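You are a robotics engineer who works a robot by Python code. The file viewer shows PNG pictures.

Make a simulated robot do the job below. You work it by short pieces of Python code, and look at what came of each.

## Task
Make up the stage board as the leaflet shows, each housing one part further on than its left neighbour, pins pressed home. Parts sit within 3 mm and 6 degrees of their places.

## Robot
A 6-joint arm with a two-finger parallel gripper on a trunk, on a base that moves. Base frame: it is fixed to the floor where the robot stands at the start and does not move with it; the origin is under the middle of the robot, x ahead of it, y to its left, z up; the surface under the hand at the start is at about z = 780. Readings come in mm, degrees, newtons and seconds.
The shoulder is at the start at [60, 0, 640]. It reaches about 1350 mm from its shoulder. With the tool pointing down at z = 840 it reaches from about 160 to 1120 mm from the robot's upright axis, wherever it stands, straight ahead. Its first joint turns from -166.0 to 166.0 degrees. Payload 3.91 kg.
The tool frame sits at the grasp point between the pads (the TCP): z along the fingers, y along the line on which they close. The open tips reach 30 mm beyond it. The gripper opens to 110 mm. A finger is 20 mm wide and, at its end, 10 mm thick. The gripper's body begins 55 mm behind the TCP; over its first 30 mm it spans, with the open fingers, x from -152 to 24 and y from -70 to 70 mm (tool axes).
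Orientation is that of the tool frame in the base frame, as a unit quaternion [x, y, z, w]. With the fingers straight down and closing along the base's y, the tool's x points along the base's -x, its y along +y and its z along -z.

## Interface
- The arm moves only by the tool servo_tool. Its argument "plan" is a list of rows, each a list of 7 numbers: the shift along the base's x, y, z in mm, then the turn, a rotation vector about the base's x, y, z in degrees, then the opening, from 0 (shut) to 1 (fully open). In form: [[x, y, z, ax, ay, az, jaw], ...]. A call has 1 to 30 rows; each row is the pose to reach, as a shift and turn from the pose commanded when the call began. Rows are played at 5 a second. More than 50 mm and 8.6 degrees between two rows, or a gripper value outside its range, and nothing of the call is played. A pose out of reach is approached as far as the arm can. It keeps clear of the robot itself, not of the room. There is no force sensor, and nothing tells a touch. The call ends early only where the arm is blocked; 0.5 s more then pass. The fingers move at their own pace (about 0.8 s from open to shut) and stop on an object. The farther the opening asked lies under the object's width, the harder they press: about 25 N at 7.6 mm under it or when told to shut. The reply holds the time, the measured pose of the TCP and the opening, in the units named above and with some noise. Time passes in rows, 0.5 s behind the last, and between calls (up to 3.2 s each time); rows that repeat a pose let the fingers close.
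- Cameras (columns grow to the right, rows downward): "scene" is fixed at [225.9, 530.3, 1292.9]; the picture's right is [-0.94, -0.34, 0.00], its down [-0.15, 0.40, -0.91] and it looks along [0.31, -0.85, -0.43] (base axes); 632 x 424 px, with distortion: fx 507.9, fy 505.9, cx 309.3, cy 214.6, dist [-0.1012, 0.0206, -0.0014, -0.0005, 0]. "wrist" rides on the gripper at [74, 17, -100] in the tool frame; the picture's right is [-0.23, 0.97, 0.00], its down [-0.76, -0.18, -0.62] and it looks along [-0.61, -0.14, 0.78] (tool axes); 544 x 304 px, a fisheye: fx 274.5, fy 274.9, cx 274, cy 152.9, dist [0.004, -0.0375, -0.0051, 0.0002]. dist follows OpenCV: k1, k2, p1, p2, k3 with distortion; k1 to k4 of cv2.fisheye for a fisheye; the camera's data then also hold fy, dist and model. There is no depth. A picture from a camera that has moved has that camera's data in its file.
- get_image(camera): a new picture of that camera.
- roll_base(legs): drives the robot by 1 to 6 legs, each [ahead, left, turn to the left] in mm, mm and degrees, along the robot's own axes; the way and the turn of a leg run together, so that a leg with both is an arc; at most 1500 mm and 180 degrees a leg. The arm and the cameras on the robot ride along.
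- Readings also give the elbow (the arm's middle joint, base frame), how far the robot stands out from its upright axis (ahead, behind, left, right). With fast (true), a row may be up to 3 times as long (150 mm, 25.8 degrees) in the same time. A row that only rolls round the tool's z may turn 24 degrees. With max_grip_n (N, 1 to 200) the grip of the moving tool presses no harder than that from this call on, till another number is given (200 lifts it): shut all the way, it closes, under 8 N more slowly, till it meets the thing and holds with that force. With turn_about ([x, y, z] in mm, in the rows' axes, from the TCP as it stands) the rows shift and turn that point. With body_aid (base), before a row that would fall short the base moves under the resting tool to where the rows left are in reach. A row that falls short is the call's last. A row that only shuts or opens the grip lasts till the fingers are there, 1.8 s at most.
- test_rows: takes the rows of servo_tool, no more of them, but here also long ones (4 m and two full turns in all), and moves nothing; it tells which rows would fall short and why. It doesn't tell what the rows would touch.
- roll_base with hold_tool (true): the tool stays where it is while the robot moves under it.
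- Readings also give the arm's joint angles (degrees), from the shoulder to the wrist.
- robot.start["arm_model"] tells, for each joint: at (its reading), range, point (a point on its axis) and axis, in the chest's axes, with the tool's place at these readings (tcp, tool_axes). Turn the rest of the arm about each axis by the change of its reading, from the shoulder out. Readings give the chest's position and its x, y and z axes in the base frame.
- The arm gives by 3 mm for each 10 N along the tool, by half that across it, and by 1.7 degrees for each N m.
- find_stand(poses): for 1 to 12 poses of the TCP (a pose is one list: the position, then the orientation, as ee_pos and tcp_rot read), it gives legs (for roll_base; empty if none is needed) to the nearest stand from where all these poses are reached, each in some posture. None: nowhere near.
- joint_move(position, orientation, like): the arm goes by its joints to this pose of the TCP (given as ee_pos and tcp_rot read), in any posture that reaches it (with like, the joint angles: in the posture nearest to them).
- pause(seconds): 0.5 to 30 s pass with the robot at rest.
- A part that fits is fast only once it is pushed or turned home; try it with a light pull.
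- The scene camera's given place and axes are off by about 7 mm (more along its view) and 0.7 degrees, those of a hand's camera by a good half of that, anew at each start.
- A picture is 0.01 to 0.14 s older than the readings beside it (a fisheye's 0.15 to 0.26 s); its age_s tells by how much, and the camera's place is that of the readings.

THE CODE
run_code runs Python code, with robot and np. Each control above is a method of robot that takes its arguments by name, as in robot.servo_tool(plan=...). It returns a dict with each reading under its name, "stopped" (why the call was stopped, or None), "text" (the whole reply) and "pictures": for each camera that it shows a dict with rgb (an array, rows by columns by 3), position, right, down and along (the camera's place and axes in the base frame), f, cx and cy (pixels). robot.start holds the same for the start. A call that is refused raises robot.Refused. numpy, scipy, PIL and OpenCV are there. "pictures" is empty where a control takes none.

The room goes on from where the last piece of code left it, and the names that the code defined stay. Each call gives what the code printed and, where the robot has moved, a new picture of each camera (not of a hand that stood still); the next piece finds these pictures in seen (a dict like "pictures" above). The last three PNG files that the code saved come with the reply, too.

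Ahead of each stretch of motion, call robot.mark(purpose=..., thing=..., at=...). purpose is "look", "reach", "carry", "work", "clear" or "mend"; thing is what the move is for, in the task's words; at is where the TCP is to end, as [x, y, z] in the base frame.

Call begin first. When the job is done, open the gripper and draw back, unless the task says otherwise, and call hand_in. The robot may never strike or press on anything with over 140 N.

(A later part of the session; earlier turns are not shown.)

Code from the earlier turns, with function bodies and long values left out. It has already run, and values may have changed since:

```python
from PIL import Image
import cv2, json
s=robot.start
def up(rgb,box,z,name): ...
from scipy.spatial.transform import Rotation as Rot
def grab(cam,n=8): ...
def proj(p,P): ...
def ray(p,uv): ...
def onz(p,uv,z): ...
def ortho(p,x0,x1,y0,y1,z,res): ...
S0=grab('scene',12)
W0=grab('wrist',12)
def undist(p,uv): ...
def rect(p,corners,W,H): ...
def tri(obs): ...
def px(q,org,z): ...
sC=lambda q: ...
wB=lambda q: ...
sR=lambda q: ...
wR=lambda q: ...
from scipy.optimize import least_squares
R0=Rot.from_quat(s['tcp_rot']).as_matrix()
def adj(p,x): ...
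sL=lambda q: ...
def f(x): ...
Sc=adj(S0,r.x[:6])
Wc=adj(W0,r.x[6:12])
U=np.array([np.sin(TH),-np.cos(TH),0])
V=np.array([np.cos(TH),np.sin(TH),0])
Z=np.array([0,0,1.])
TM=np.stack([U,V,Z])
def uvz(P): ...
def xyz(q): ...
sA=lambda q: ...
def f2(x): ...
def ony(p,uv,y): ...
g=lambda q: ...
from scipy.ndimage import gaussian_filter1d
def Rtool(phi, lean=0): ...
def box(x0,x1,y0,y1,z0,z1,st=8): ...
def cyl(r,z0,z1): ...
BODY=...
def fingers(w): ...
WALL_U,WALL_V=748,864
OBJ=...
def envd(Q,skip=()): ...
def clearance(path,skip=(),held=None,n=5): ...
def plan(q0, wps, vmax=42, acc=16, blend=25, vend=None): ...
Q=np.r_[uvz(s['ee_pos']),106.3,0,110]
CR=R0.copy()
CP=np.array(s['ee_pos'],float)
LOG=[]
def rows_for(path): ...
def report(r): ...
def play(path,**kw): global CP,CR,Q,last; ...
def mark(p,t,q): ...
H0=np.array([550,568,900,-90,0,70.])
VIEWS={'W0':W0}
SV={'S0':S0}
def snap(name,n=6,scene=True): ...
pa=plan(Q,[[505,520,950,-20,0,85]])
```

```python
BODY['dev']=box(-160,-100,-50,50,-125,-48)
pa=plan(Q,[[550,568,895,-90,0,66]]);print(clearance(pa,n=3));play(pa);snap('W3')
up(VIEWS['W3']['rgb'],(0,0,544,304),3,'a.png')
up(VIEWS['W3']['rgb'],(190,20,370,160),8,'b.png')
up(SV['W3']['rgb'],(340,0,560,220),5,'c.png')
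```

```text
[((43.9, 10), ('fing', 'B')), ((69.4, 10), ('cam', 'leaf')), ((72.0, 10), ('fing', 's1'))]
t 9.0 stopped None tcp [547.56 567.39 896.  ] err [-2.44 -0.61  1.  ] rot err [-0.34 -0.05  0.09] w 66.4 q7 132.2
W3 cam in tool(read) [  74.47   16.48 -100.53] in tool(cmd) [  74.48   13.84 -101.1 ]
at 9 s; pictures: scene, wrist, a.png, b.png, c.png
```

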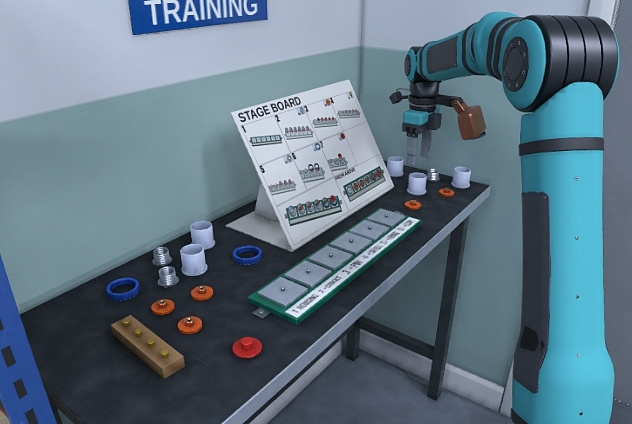

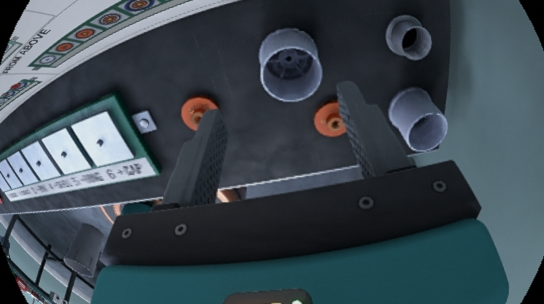

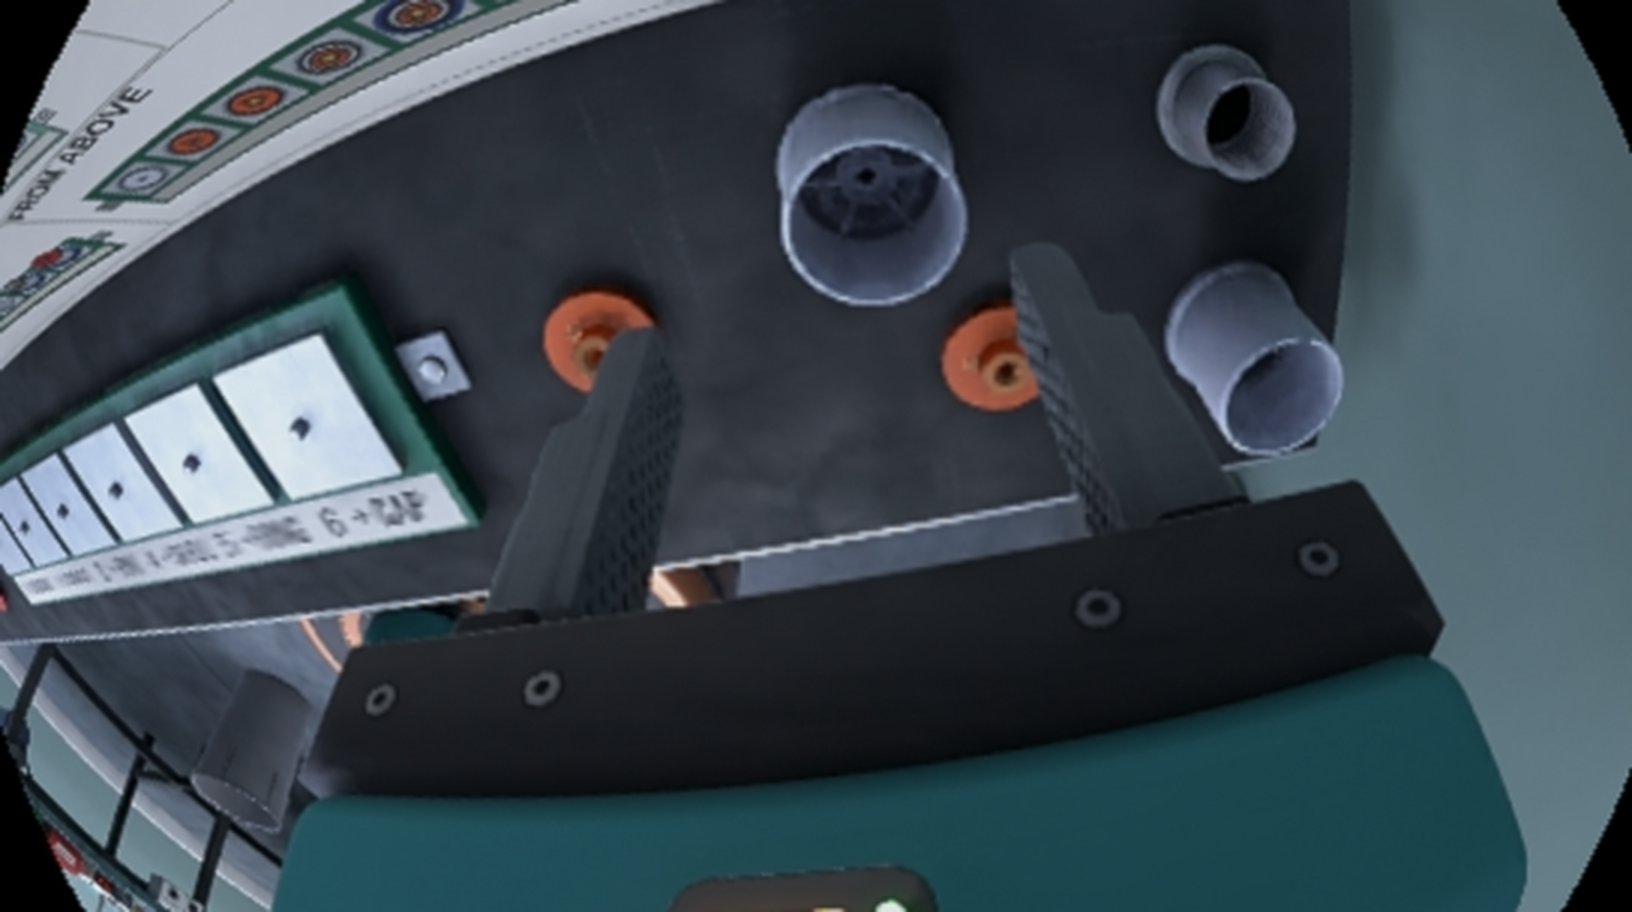

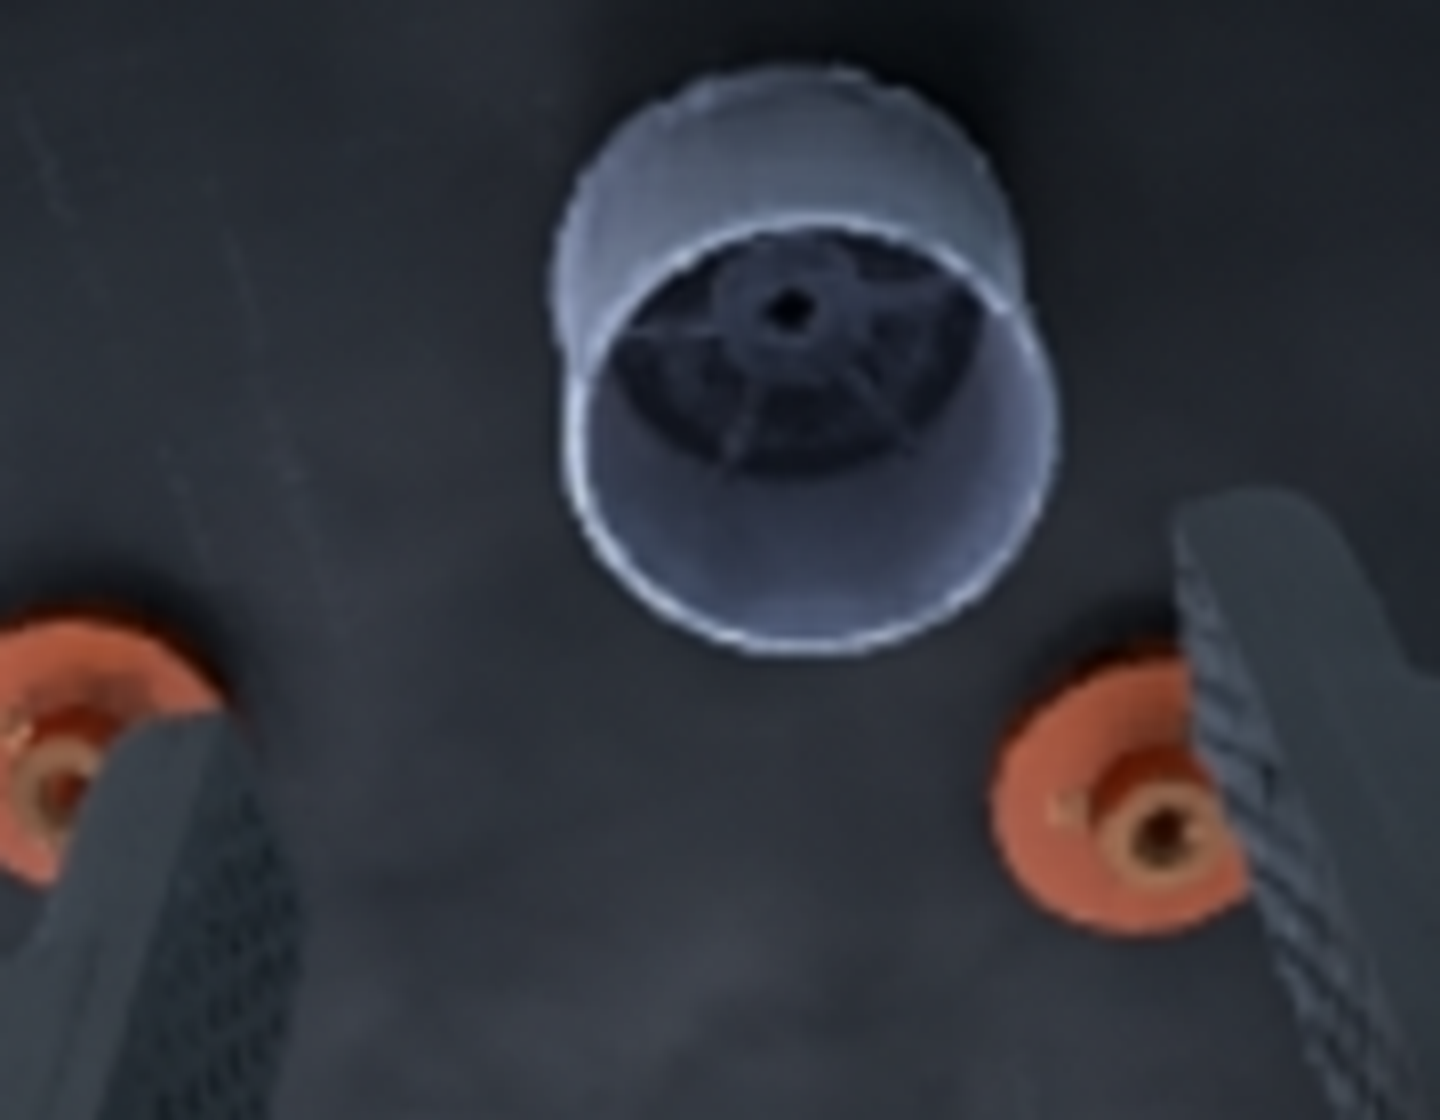

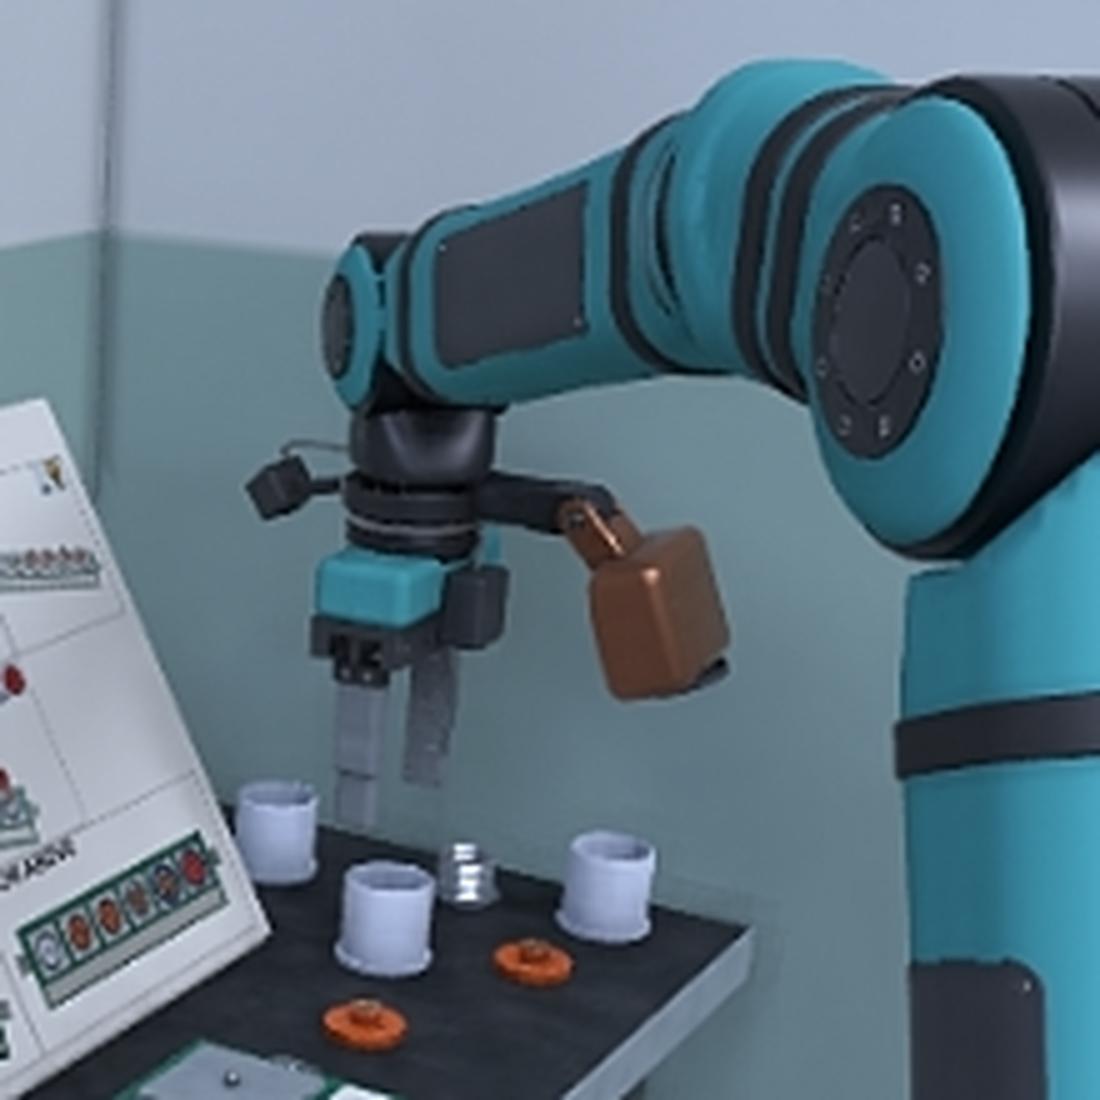

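```python
r=robot.test_rows(plan=[[0,0,0,0,0,0,0.6]]);print({k:v for k,v in r.items() if k!='pictures'},list(r['pictures']))
for k,p in VIEWS.items():
    q=p['Q'];Rc=Rtool(q[3],q[4]);Rr=Rot.from_quat(p['rd']['tcp_rot']).as_matrix();C=np.stack([p['right'],p['down'],p['along']],1)
    if k=='W0':C0=Rc.T@C;C0r=Rr.T@C
    print(k,'rot vs cmd',np.degrees(Rot.from_matrix(Rc.T@C@C0.T).as_rotvec()),'vs read',np.degrees(Rot.from_matrix(Rr.T@C@C0r.T).as_rotvec()),'pos-nominal(cmd)',uvz(p['position']-xyz(q[:3])-Rc@[74,17,-100]),'read-cmd',uvz(p['rd']['ee_pos'])-q[:3],p['rd']['joint angles'],p['rd']['chest position'])
print(last['pictures']['wrist']['position'],VIEWS['W3']['position'])
print(last['text'])
```

```text
{'stopped': None, 'text': 'every row is in reach', 'every row is in reach': ''} []
W0 rot vs cmd [ 0. -0.  0.] vs read [-0.  0. -0.] pos-nominal(cmd) [-2.06  0.65  0.8 ] read-cmd [0. 0. 0.] [70.6, -1.7, 0.0, 86.0, 0.0, 95.7, -70.6] [60.9, -1.9, 639.7]
W1 rot vs cmd [ 0.21 -0.18 -0.28] vs read [-0.01 -0.01 -0.19] pos-nominal(cmd) [-1.66 -0.05  0.4 ] read-cmd [-1.21 -0.87  0.8 ] [67.8, 2.8, 0.0, 91.1, 0.0, 85.9, -11.6] [61.1, -2.1, 639.7]
W2 rot vs cmd [ 0.2  -0.07 -0.2 ] vs read [-0.07  0.1  -0.16] pos-nominal(cmd) [-2.17  0.02  1.7 ] read-cmd [-1.16 -0.82  1.1 ] [64.8, 9.7, 0.0, 91.1, -0.1, 79.2, 61.4] [61.3, -2.4, 639.6]
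W3 rot vs cmd [ 0.03 -0.35 -0.06] vs read [-0.03  0.1   0.03] pos-nominal(cmd) [-3.16  0.48  1.1 ] read-cmd [-2.44 -0.61  1.  ] [64.2, 16.8, 0.0, 87.4, -0.2, 75.8, 132.2] [61.8, -1.9, 639.3]
Traceback (most recent call last):
  File "code14", line 7, in <module>
    print(last['pictures']['wrist']['position'],VIEWS['W3']['position'])
          ~~~~~~~~~~~~~~~~^^^^^^^^^
KeyError: 'wrist'
at 9 s; pictures: scene, wrist
```

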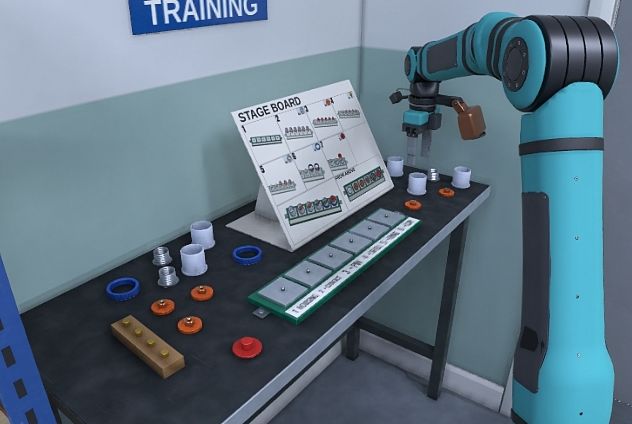

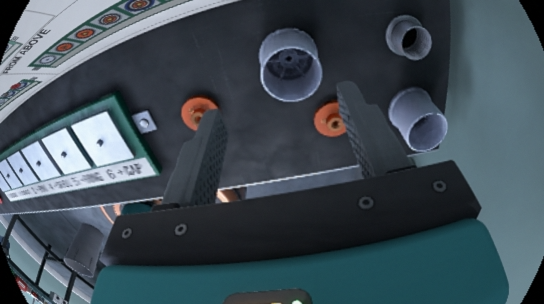

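```python
from scipy.ndimage import map_coordinates
def Cmat(p): return np.stack([p['right'],p['down'],p['along']],1)
def adjc(p,x):   # correction in the camera's own frame
    q=dict(p);C=Cmat(p);q['position']=p['position']+C@x[:3];C=C@Rot.from_rotvec(np.radians(x[3:6])).as_matrix()
    q['right'],q['down'],q['along']=C[:,0],C[:,1],C[:,2];return q
# nominal mount from readings
def mount_est():
    Ms=[];ts=[]
    for k,p in VIEWS.items():
        Rr=Rot.from_quat(p['rd']['tcp_rot']).as_matrix();Ms.append(Rr.T@Cmat(p));ts.append(Rr.T@(p['position']-p['rd']['ee_pos']))
    return Rot.from_matrix(np.array(Ms)).mean().as_matrix(),np.mean(ts,0),np.std(ts,0)
MR,Mt,_=mount_est();print(MR.T,Mt)
def toolpose(p):
    R=Cmat(p)@MR.T;R=Rot.from_matrix(R).as_matrix();return p['position']-R@Mt,R
def chan(p,c):
    key='_'+c
    if key not in p:
        a=p['rgb'].astype(np.float32)
        p[key]={'L':a.mean(2),'R':a[...,0],'O':a[...,0]-a[...,2],'B':a[...,2]-a[...,0],'Y':(a[...,0]+a[...,1])/2-a[...,2],'RG':a[...,0]-a[...,1]}[c]
    return p[key]
PAR={'cw':np.zeros(6),'cs':np.zeros(6),'zt':np.array([780.]),'board':np.array([161.5,541.1,0.]),'pad':np.array([62.,62,13]),'pitch':np.array([72.]),'hs':np.array([21.,42]),'ct':np.array([19.,4])}
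for k,o in OBJ.items(): PAR[k]=np.array(o[:2],float)
PRI={'cw':(np.zeros(6),np.array([2.5]*3+[.4]*3)),'cs':(np.zeros(6),np.array([5,5,8]+[.6]*3)),'zt':(np.array([780.]),np.array([3.])),'ct':(np.array([19.,4]),np.array([3,2.]))}
ALL={}
def cam(name,P=None):
    P=P or PAR;p=ALL[name]
    if p['model']=='fisheye': return adjc(adjc(p,P.get('d'+name,np.zeros(6))),P['cw'])
    return adjc(p,P['cs'])
def pegpos(i,P=None):
    P=P or PAR;b=P['board'];a=np.radians(b[2]);return b[:2]+(i-3.5)*P['pitch'][0]*np.array([np.cos(a),np.sin(a)])
# primitives: f(P,t,campos_uvz) -> points (uvz), outward direction
def circ(c,r,z,t):
    n=np.stack([np.cos(t),np.sin(t),0*t],1);X=n*r+np.array([c[0],c[1],0]);X[:,2]=z;return X,np.stack([-np.sin(t),np.cos(t),0*t],1),n
def silh(c,r,z0,z1,t,cp):
    X,T,n=circ(c,r,z1,t);face=((cp-X)*n).sum(1)>0;X[face,2]=z0;return X,T,n
def g_rim(k): return lambda P,t,cp:circ(P[k],P['hs'][0],P['zt'][0]+P['hs'][1]+P.get(k+'z',[0])[0],t)
def g_ct(k): return lambda P,t,cp:silh(P[k],P['ct'][0],P['zt'][0],P['zt'][0]+P['ct'][1],t,cp)
def g_pad(i):
    def g(P,t,cp):
        a=np.radians(P['board'][2]);e1=np.array([np.cos(a),np.sin(a),0]);e2=np.array([-np.sin(a),np.cos(a),0])
        sd=np.floor(t).astype(int);fr=2*(t-sd)-1;n=np.array([e1,e2,-e1,-e2])[sd];T=np.array([e2,-e1,-e2,e1])[sd]
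        hw=P['pad'][:2]/2;X=np.r_[pegpos(i,P),P['zt'][0]+P['pad'][2]]+n*hw[sd%2][:,None]+T*(fr*hw[1-sd%2])[:,None];return X,T,n
    return g
TC=np.linspace(0,2*np.pi,48,endpoint=False);TP=np.concatenate([k+np.linspace(.1,.9,7) for k in range(4)])
def gripmask(name):
    p=ALL[name]
    if p['model']!='fisheye': return np.zeros(p['rgb'].shape[:2],np.uint8)
    m=np.zeros(p['rgb'].shape[:2],np.uint8)
    cv2.fillPoly(m,[np.int32([[115,213],[280,190],[453,157],[485,205],[515,304],[85,304],[98,258]])],1)
    c=adjc(p,PAR['cw']);o,R=toolpose(p);w=p['rd']['width']
    for sg in(1,-1):
        for b in([-10,10,w/2,w/2+10,3,30],[-10,10,w/2,w/2+15,-55,5]):
            Pp=box(*b,st=6)*[1,sg,1];uv=proj(c,Pp@R.T+o);cv2.fillPoly(m,[cv2.convexHull(np.int32(np.round(uv)))],1)
    Y,X=np.mgrid[:304,:544];m[np.hypot(X-274,Y-153)>262]=1
    return cv2.dilate(m,np.ones((7,7),np.uint8))
def measure(name,g,t,ch,kind,rng=3,minc=6,mask=True):
    p=ALL[name];c=cam(name);cp=uvz(c['position']);X,T,n=g(PAR,t,cp)
    a=proj(c,xyz(X));tt=proj(c,xyz(X+.3*T))-a;nn=proj(c,xyz(X+.3*n))-a
    N=np.stack([tt[:,1],-tt[:,0]],1);N/=np.linalg.norm(N,axis=1)[:,None]+1e-9;N*=np.sign((N*nn).sum(1))[:,None]
    ss=np.arange(-rng-2,rng+2.01,.125);im=chan(p,ch);Tn=np.stack([-N[:,1],N[:,0]],1);pr=0
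    for o in(-.7,0,.7):
        S=a[:,None]+ss[None,:,None]*N[:,None]+o*Tn[:,None];pr=pr+map_coordinates(im,[S[...,1],S[...,0]],order=3,mode='nearest')/3
    if kind=='ridge': sc=-gaussian_filter1d(pr,6,axis=1,order=2,mode='nearest',truncate=6)*64
    elif kind=='out': sc=-gaussian_filter1d(pr,4,axis=1,order=1,mode='nearest')*8
    else: sc=gaussian_filter1d(pr,4,axis=1,order=1,mode='nearest')*8
    sc=sc[:,16:-16];s2=ss[16:-16];j=sc.argmax(1);val=sc.max(1);m=a+N*s2[j][:,None]
    H,W=im.shape;ok=(j>0)&(j<len(s2)-1)&(val>minc)&(m[:,0]>2)&(m[:,0]<W-3)&(m[:,1]>2)&(m[:,1]<H-3)&(((X-cp)@(TM@c['along']))>10)
    if mask:
        gm=p.get('_gm')
        if gm is None: gm=p['_gm']=gripmask(name)
        ok&=gm[np.clip(m[:,1].round().astype(int),0,H-1),np.clip(m[:,0].round().astype(int),0,W-1)]==0
    return t[ok],m[ok],N[ok]
def solve(obs,free,rngs=(4,2.5,1.5),verbose=True,extra=None):
    # obs: (view,g,t,chan,kind,biaskey)
    for o in obs:
        if o[5] and o[5] not in PAR: PAR[o[5]]=np.zeros(1);PRI[o[5]]=(np.zeros(1),np.array([.25]))
    for k in free:
        if k[0]=='d' and k[1:] in ALL and k not in PAR: PAR[k]=np.zeros(6);PRI[k]=(np.zeros(6),np.array([.4]*3+[.1]*3))
    sl={};i=0
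    for k in free: sl[k]=slice(i,i+len(PAR[k]));i+=len(PAR[k])
    for rg in rngs:
        M=[measure(o[0],o[1],o[2],o[3],o[4],rg,mask=(len(o)<7 or o[6])) for o in obs]
        def res(x):
            P=dict(PAR)
            for k in free:P[k]=x[sl[k]]
            cs_={n:cam(n,P) for n in set(o[0] for o in obs)};out=[]
            for o,(t,m,N) in zip(obs,M):
                if len(t)==0: out.append(np.zeros(0));continue
                c=cs_[o[0]];X=o[1](P,t,uvz(c['position']))[0];out.append(((proj(c,xyz(X))-m)*N).sum(1)+(P[o[5]][0] if o[5] else 0))
            res.out=out;e=np.concatenate(out);e=np.sign(e)*np.sqrt(np.log1p((e/.4)**2))*.4/.45
            pr=[(P[k]-PRI[k][0])/PRI[k][1] for k in free if k in PRI]
            if extra: pr.append(extra(P))
            return np.concatenate([e]+pr)
        x0=np.concatenate([PAR[k] for k in free])
        r=least_squares(lambda d:res(x0+d),np.zeros(len(x0)),diff_step=None,max_nfev=25,x_scale='jac');x=x0+r.x;res(x)
        for k in free:PAR[k]=x[sl[k]].copy()
    sd=np.sqrt(np.diag(np.linalg.pinv(r.jac.T@r.jac)))
    solve.M=M;solve.obs=obs;solve.out=res.out
    if verbose:
        e=np.concatenate(res.out);print('n',len(e),'mad px',np.median(abs(e))*1.48)
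        for k in free: print(' ',k,PAR[k],'+-',sd[sl[k]])
def overlay(name,bx=None,z=3,fn='a.png',extra=()):
    p=ALL[name];bx=bx or (0,0,p['rgb'].shape[1],p['rgb'].shape[0]);c=cam(name)
    im=np.array(Image.fromarray(p['rgb']).crop(bx).resize(((bx[2]-bx[0])*z,(bx[3]-bx[1])*z),Image.BICUBIC))
    to=lambda uv:np.int32(np.round((uv+.5-bx[:2])*z-.5))
    for o,(t,m,N) in zip(solve.obs,solve.M):
        if o[0]!=name: continue
        for q in to(proj(c,xyz(o[1](PAR,o[2],uvz(c['position']))[0]))): cv2.circle(im,(int(q[0]),int(q[1])),2,(0,255,0),-1)
        for q in to(m): cv2.circle(im,(int(q[0]),int(q[1])),1,(255,0,255),-1)
    for X in extra:
        for q in to(proj(c,xyz(X))): cv2.circle(im,(int(q[0]),int(q[1])),1,(255,255,0),-1)
    if fn: Image.fromarray(im).save(fn)
    return im
ALL.update(VIEWS);ALL['S0']=S0
for k,(p0,pc) in {'cw':(W0,Wc),'cs':(S0,Sc)}.items():
    PAR[k]=np.r_[Cmat(p0).T@(pc['position']-p0['position']),np.degrees(Rot.from_matrix(Cmat(p0).T@Cmat(pc)).as_rotvec())]
print(PAR['cw'],PAR['cs'])
OBS=[]
for n,hs,cts,pads in [('W0','AB',['c1','c2','c4','c5'],[1,2,3,4,5,6]),('W1','AB',['c1','c2'],[6]),('W2','ABCD',['c1','c2'],[]),('W3','AB',['c1','c2'],[3,4,5,6]),('S0','ABCEF',['c1','c2','c3','c4','c5'],[1,2,3,4,5,6])]:
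    OBS+=[(n,g_rim(k),TC,'L','ridge',None) for k in hs]+[(n,g_ct(k),TC,'O','out','bo'+n[0]) for k in cts]+[(n,g_pad(i),TP,'R','out','bp'+n) for i in pads]
solve.obs=OBS;solve.M=[measure(*o[:5],4) for o in OBS]
Image.fromarray(np.vstack([overlay('W1',fn=None),overlay('W2',fn=None)])).save('a.png');overlay('W3',fn='b.png')
```

```text
[[-0.23  0.97  0.  ]
 [-0.76 -0.18 -0.62]
 [-0.61 -0.14  0.78]] [  74.03   17.63 -100.39]
[ 0.29  1.11 -2.31 -0.43  0.19  0.15] [-1.36  2.58  3.78 -0.73 -0.41 -0.38]
at 9 s; pictures: a.png, b.png
```

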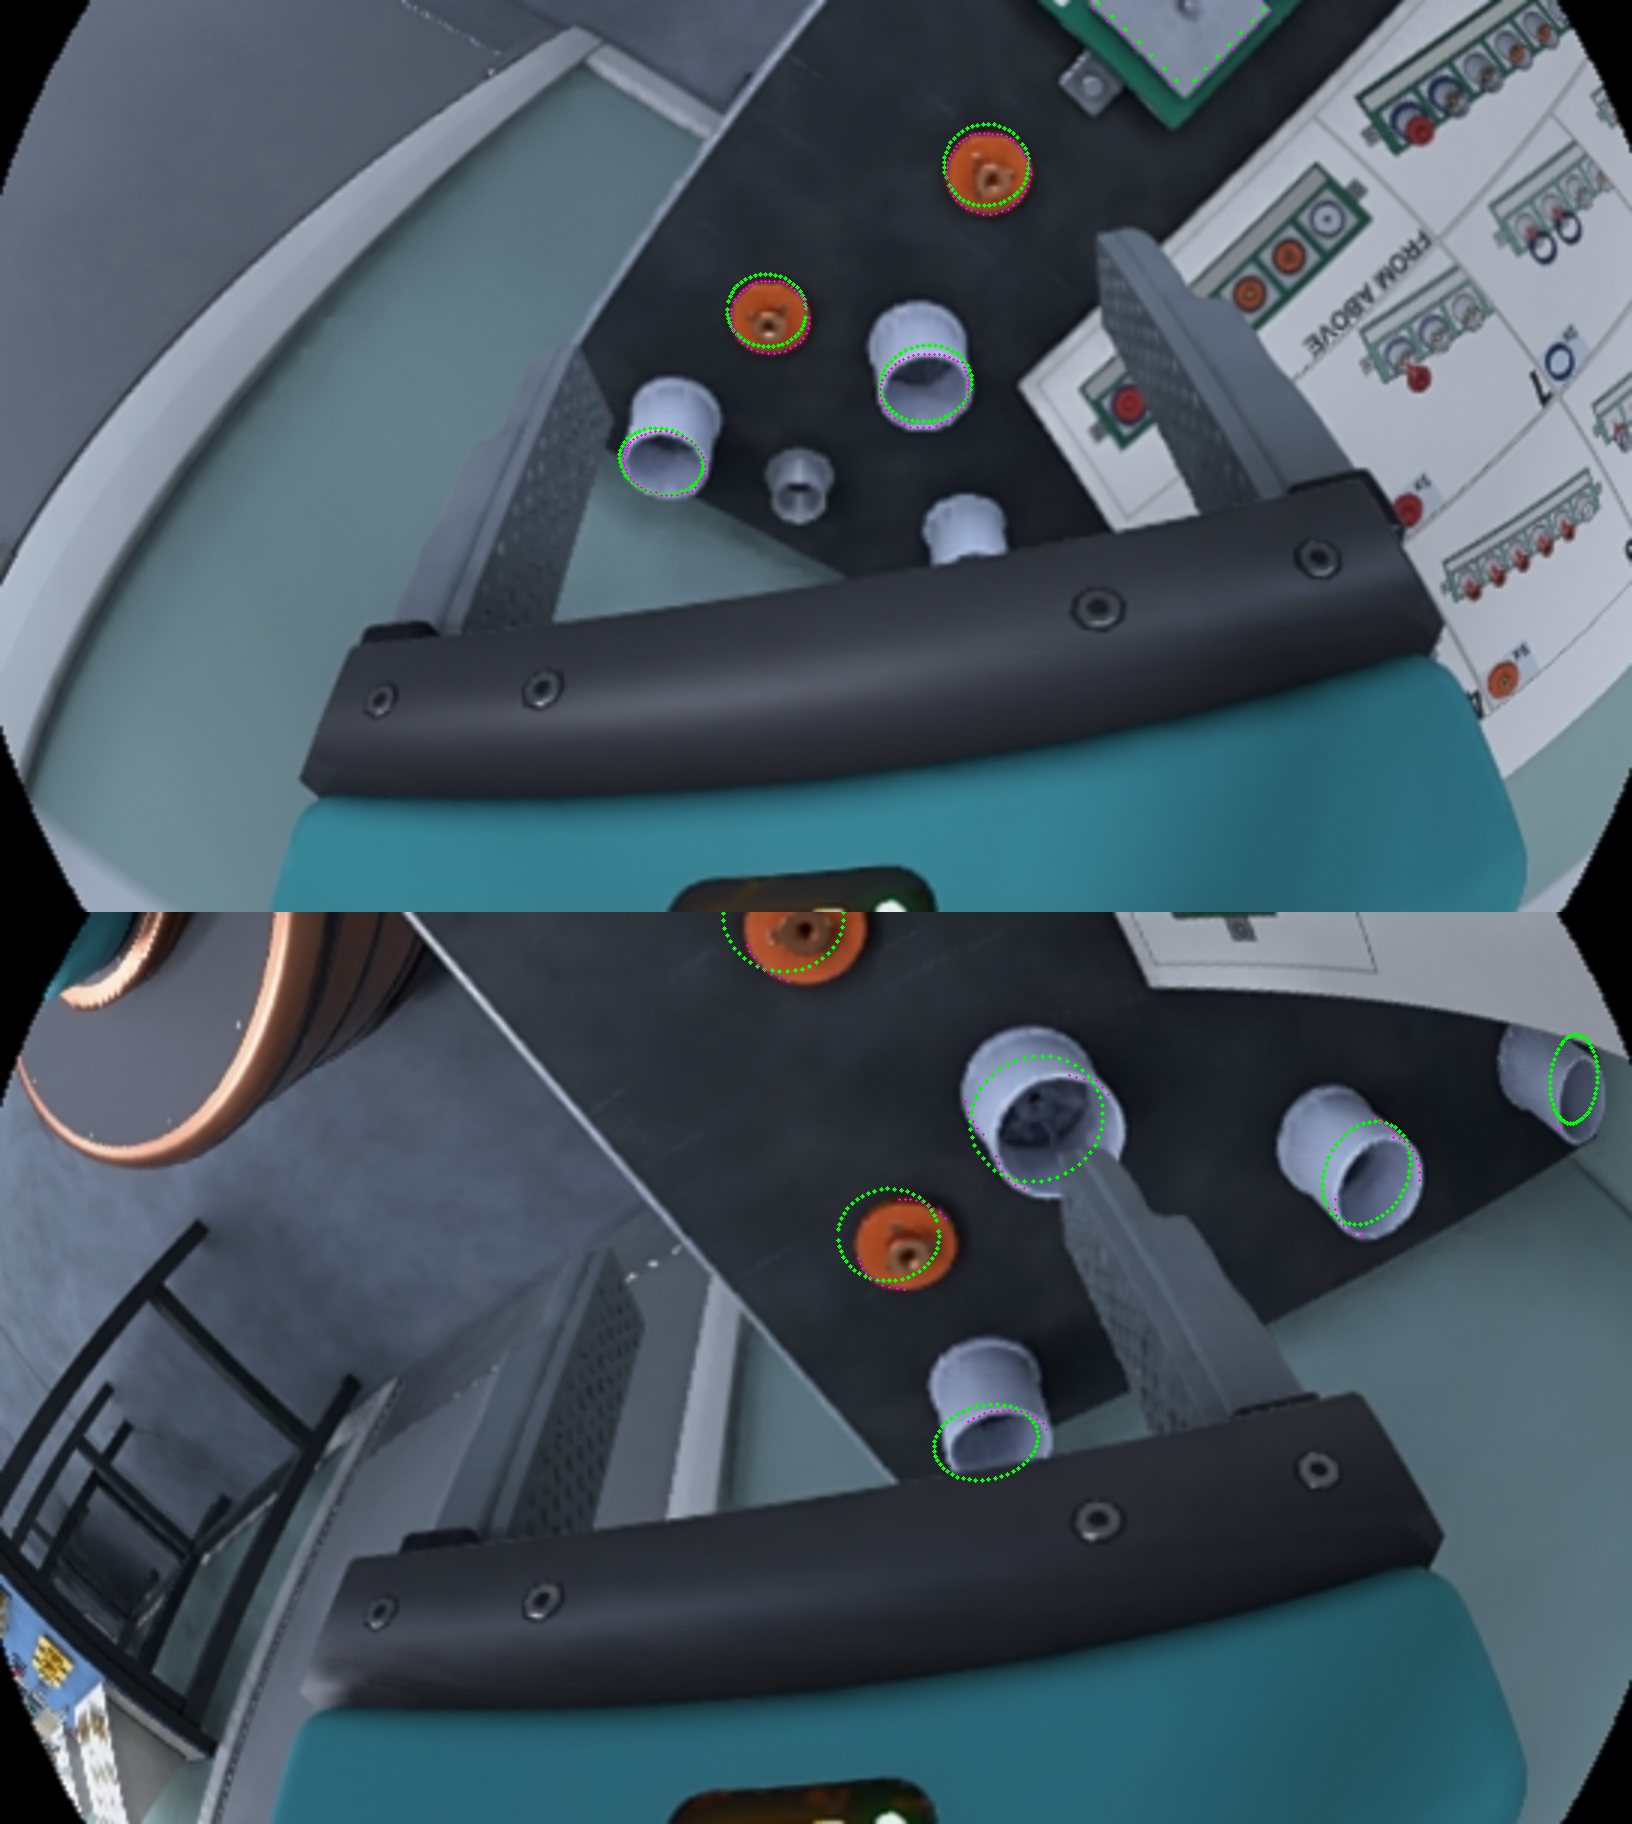

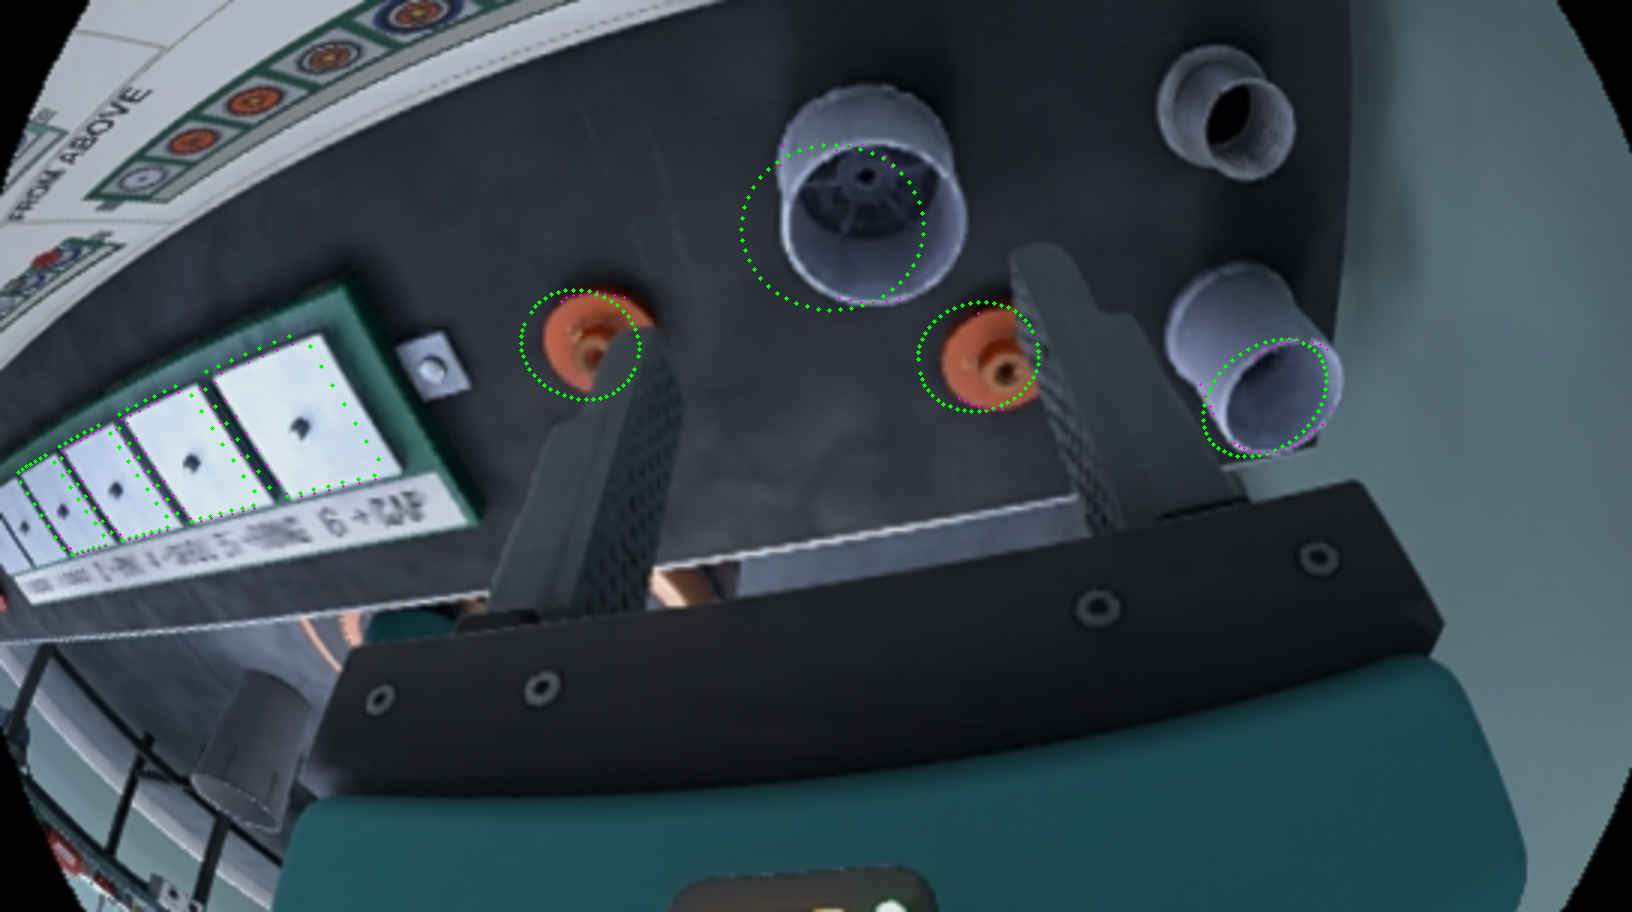

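```python
w3=lambda q:px(q,(0,0),3)
PTS=[('W1','B',42,w3((926,391))),('W1','A',42,w3((664,463))),('W1','c1',2,w3((988,174))),('W1','c2',2,w3((770,317))),('W1',6,15,w3((1188,4))),
('W2','B',42,w3((1061,225))),('W2','C',42,w3((1379,274))),('W2','D',42,w3((1582,188))),('W2','c2',2,w3((906,332))),('W2','A',42,w3((1001,532))),
('W3','B',42,w3((874,222))),('W3','A',42,w3((1284,397))),('W3',6,15,w3((301,428))),('W3',5,15,w3((192,463))),('W3',4,15,w3((116,490))),('W3',3,15,w3((63,512))),('W3','c2',2,w3((998,357))),('W3','c1',2,w3((602,342))),
('W0','A',42,wR((188,314))),('W0','B',42,wR((708,610))),('W0','c1',2,wR((1125,400))),('W0','c2',2,wR((589,253))),('W0',1,15,wB((1166,408))),('W0',2,15,wB((1036,389))),('W0',5,15,wB((499,323))),('W0',6,15,wB((278,306))),
('S0',1,15,sC((336,660))),('S0',2,15,sC((512,537))),('S0',5,15,sC((941,231))),('S0',6,15,sC((1059,148))),('S0','A',42,sR((927,203))),('S0','B',42,sR((615,247))),('S0','C',42,sR((459,130))),('S0','c1',2,sR((581,457))),('S0','c2',2,sR((817,370)))]
free=['cw','cs','zt','board','pitch','A','B','C','D','c1','c2']
def ptsolve(free):
    x0=np.concatenate([PAR[k] for k in free]);idx=np.cumsum([0]+[len(PAR[k]) for k in free])
    def res(x):
        P=dict(PAR)
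        for i,k in enumerate(free):P[k]=x[idx[i]:idx[i+1]]
        e=[(proj(cam(n,P),xyz(np.r_[pegpos(k,P) if isinstance(k,int) else P[k],P['zt'][0]+h]))[0]-uv)/.6 for n,k,h,uv in PTS]
        return np.concatenate(e+[(P[k]-PRI[k][0])/PRI[k][1] for k in free if k in PRI])
    r=least_squares(res,x0,loss='soft_l1')
    for i,k in enumerate(free):PAR[k]=r.x[idx[i]:idx[i+1]];print(k,PAR[k])
    print(r.fun*.6)
ptsolve(free)
Sx=cam('S0')
for k,uv,z in [('E',sL((769,597)),42),('F',sL((805,500)),42),('c3',sL((808,772)),2),('c4',sL((650,828)),2),('c5',sL((759,900)),2)]: PAR[k]=uvz(onz(Sx,uv,PAR['zt'][0]+z))[0,:2]
for p in ALL.values(): p.pop('_gm',None)
FREE=['cw','cs','zt','board','pitch','pad','hs','ct']+list('ABCDEF')+['c1','c2','c3','c4','c5','dW0','dW1','dW2','dW3','boW','boS']+['bp'+n for n in('W0','W1','W3','S0')]
solve(OBS,FREE,rngs=(2.5,2,1.5))
Image.fromarray(np.vstack([overlay('W1',fn=None),overlay('W2',fn=None)])).save('a.png');overlay('W3',fn='b.png');overlay('S0',(90,140,500,400),4,'c.png')
```

```text
cw [-3.62 -0.17 -2.72 -0.52  0.18  0.22]
cs [ 0.78  2.38  1.68 -0.7  -0.46 -0.38]
zt [778.78]
board [164.36 541.16  -0.1 ]
pitch [72.34]
A [666.24 494.34]
B [556.18 569.19]
C [632.76 674.56]
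D [646.32 805.25]
c1 [464.95 533.6 ]
c2 [585.55 499.05]
[ 0.38  1.15  0.8   1.08  0.37 -0.34  0.12 -0.26 -0.33 -0.39 -0.33 -0.19  0.03  0.   -0.   -0.   -0.98 -0.38 -0.63  1.11 -0.02  0.35  0.14  0.33 -0.18 -0.85
 -0.06 -0.53  0.05 -0.27 -0.03 -0.48  0.86 -0.1   0.16  0.19  0.41  0.45 -0.82  0.88 -0.29  0.34 -0.12  0.26 -0.03 -0.3  -0.05 -0.58  0.4  -0.11 -0.05 -0.31
 -0.2   0.13  0.06 -0.11  0.38  0.21  0.22  0.25 -0.39  0.46  0.09 -0.16  0.03  0.11  0.05 -0.56 -0.29 -0.36 -0.87 -0.04 -0.65 -0.79  0.27  0.33  0.09  0.29
  0.13 -0.7  -0.46 -0.38 -0.24]
code15:98: RuntimeWarning: invalid value encountered in sqrt
  sd=np.sqrt(np.diag(np.linalg.pinv(r.jac.T@r.jac)))
n 1654 mad px 0.18604627535310572
  cw [-3.3  -1.56 -2.56 -0.72  0.04  0.37] +- [0.62 1.25 1.52 0.1  0.14 0.15]
  cs [ 1.6  -1.49  3.79 -0.77 -0.48  0.01] +- [3.69 2.33 3.67 0.09 0.17 0.1 ]
  zt [778.32] +- [1.89]
  board [166.2  542.33  -0.4 ] +- [1.   1.22 0.19]
  pitch [71.95] +- [0.2]
  pad [61.48 61.46 14.99] +- [0.49 0.39 0.27]
  hs [20.79 40.42] +- [0.06 0.29]
  ct [18.89  5.14] +- [0.11 0.34]
  A [667.03 492.4 ] +- [0.56 0.61]
  B [556.31 567.88] +- [0.46 0.47]
  C [634.28 673.51] +- [0.84 0.83]
  D [-34366.68 -36213.02] +- [nan nan]
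  E [-41.05 741.37] +- [1.85 2.26]
  F [ 36.9  801.87] +- [1.83 2.19]
  c1 [465.21 533.45] +- [0.4  0.45]
  c2 [585.88 498.82] +- [0.41 0.45]
  c3 [-91.25 664.76] +- [1.84 2.2 ]
  c4 [-160.52  687.07] +- [2.04 2.44]
  c5 [-165.27  613.13] +- [1.97 2.35]
  dW0 [-0.11  0.09  0.11  0.02  0.01 -0.01] +- [0.37 0.37 0.36 0.07 0.07 0.06]
  dW1 [ 0.11  0.   -0.39  0.05  0.02  0.1 ] +- [0.36 0.36 0.31 0.07 0.07 0.06]
  dW2 [-0.14 -0.19  0.49  0.01 -0.1   0.01] +- [0.34 0.34 0.31 0.07 0.07 0.07]
  dW3 [ 0.05  0.06 -0.27 -0.12  0.07 -0.08] +- [0.37 0.37 0.33 0.08 0.07 0.06]
  boW [-0.03] +- [0.07]
  boS [-0.01] +- [0.08]
  bpW0 [0.22] +- [0.09]
  bpW1 [0.23] +- [0.17]
  bpW3 [-0.07] +- [0.11]
  bpS0 [0.17] +- [0.08]
at 9 s; pictures: a.png, b.png, c.png
```

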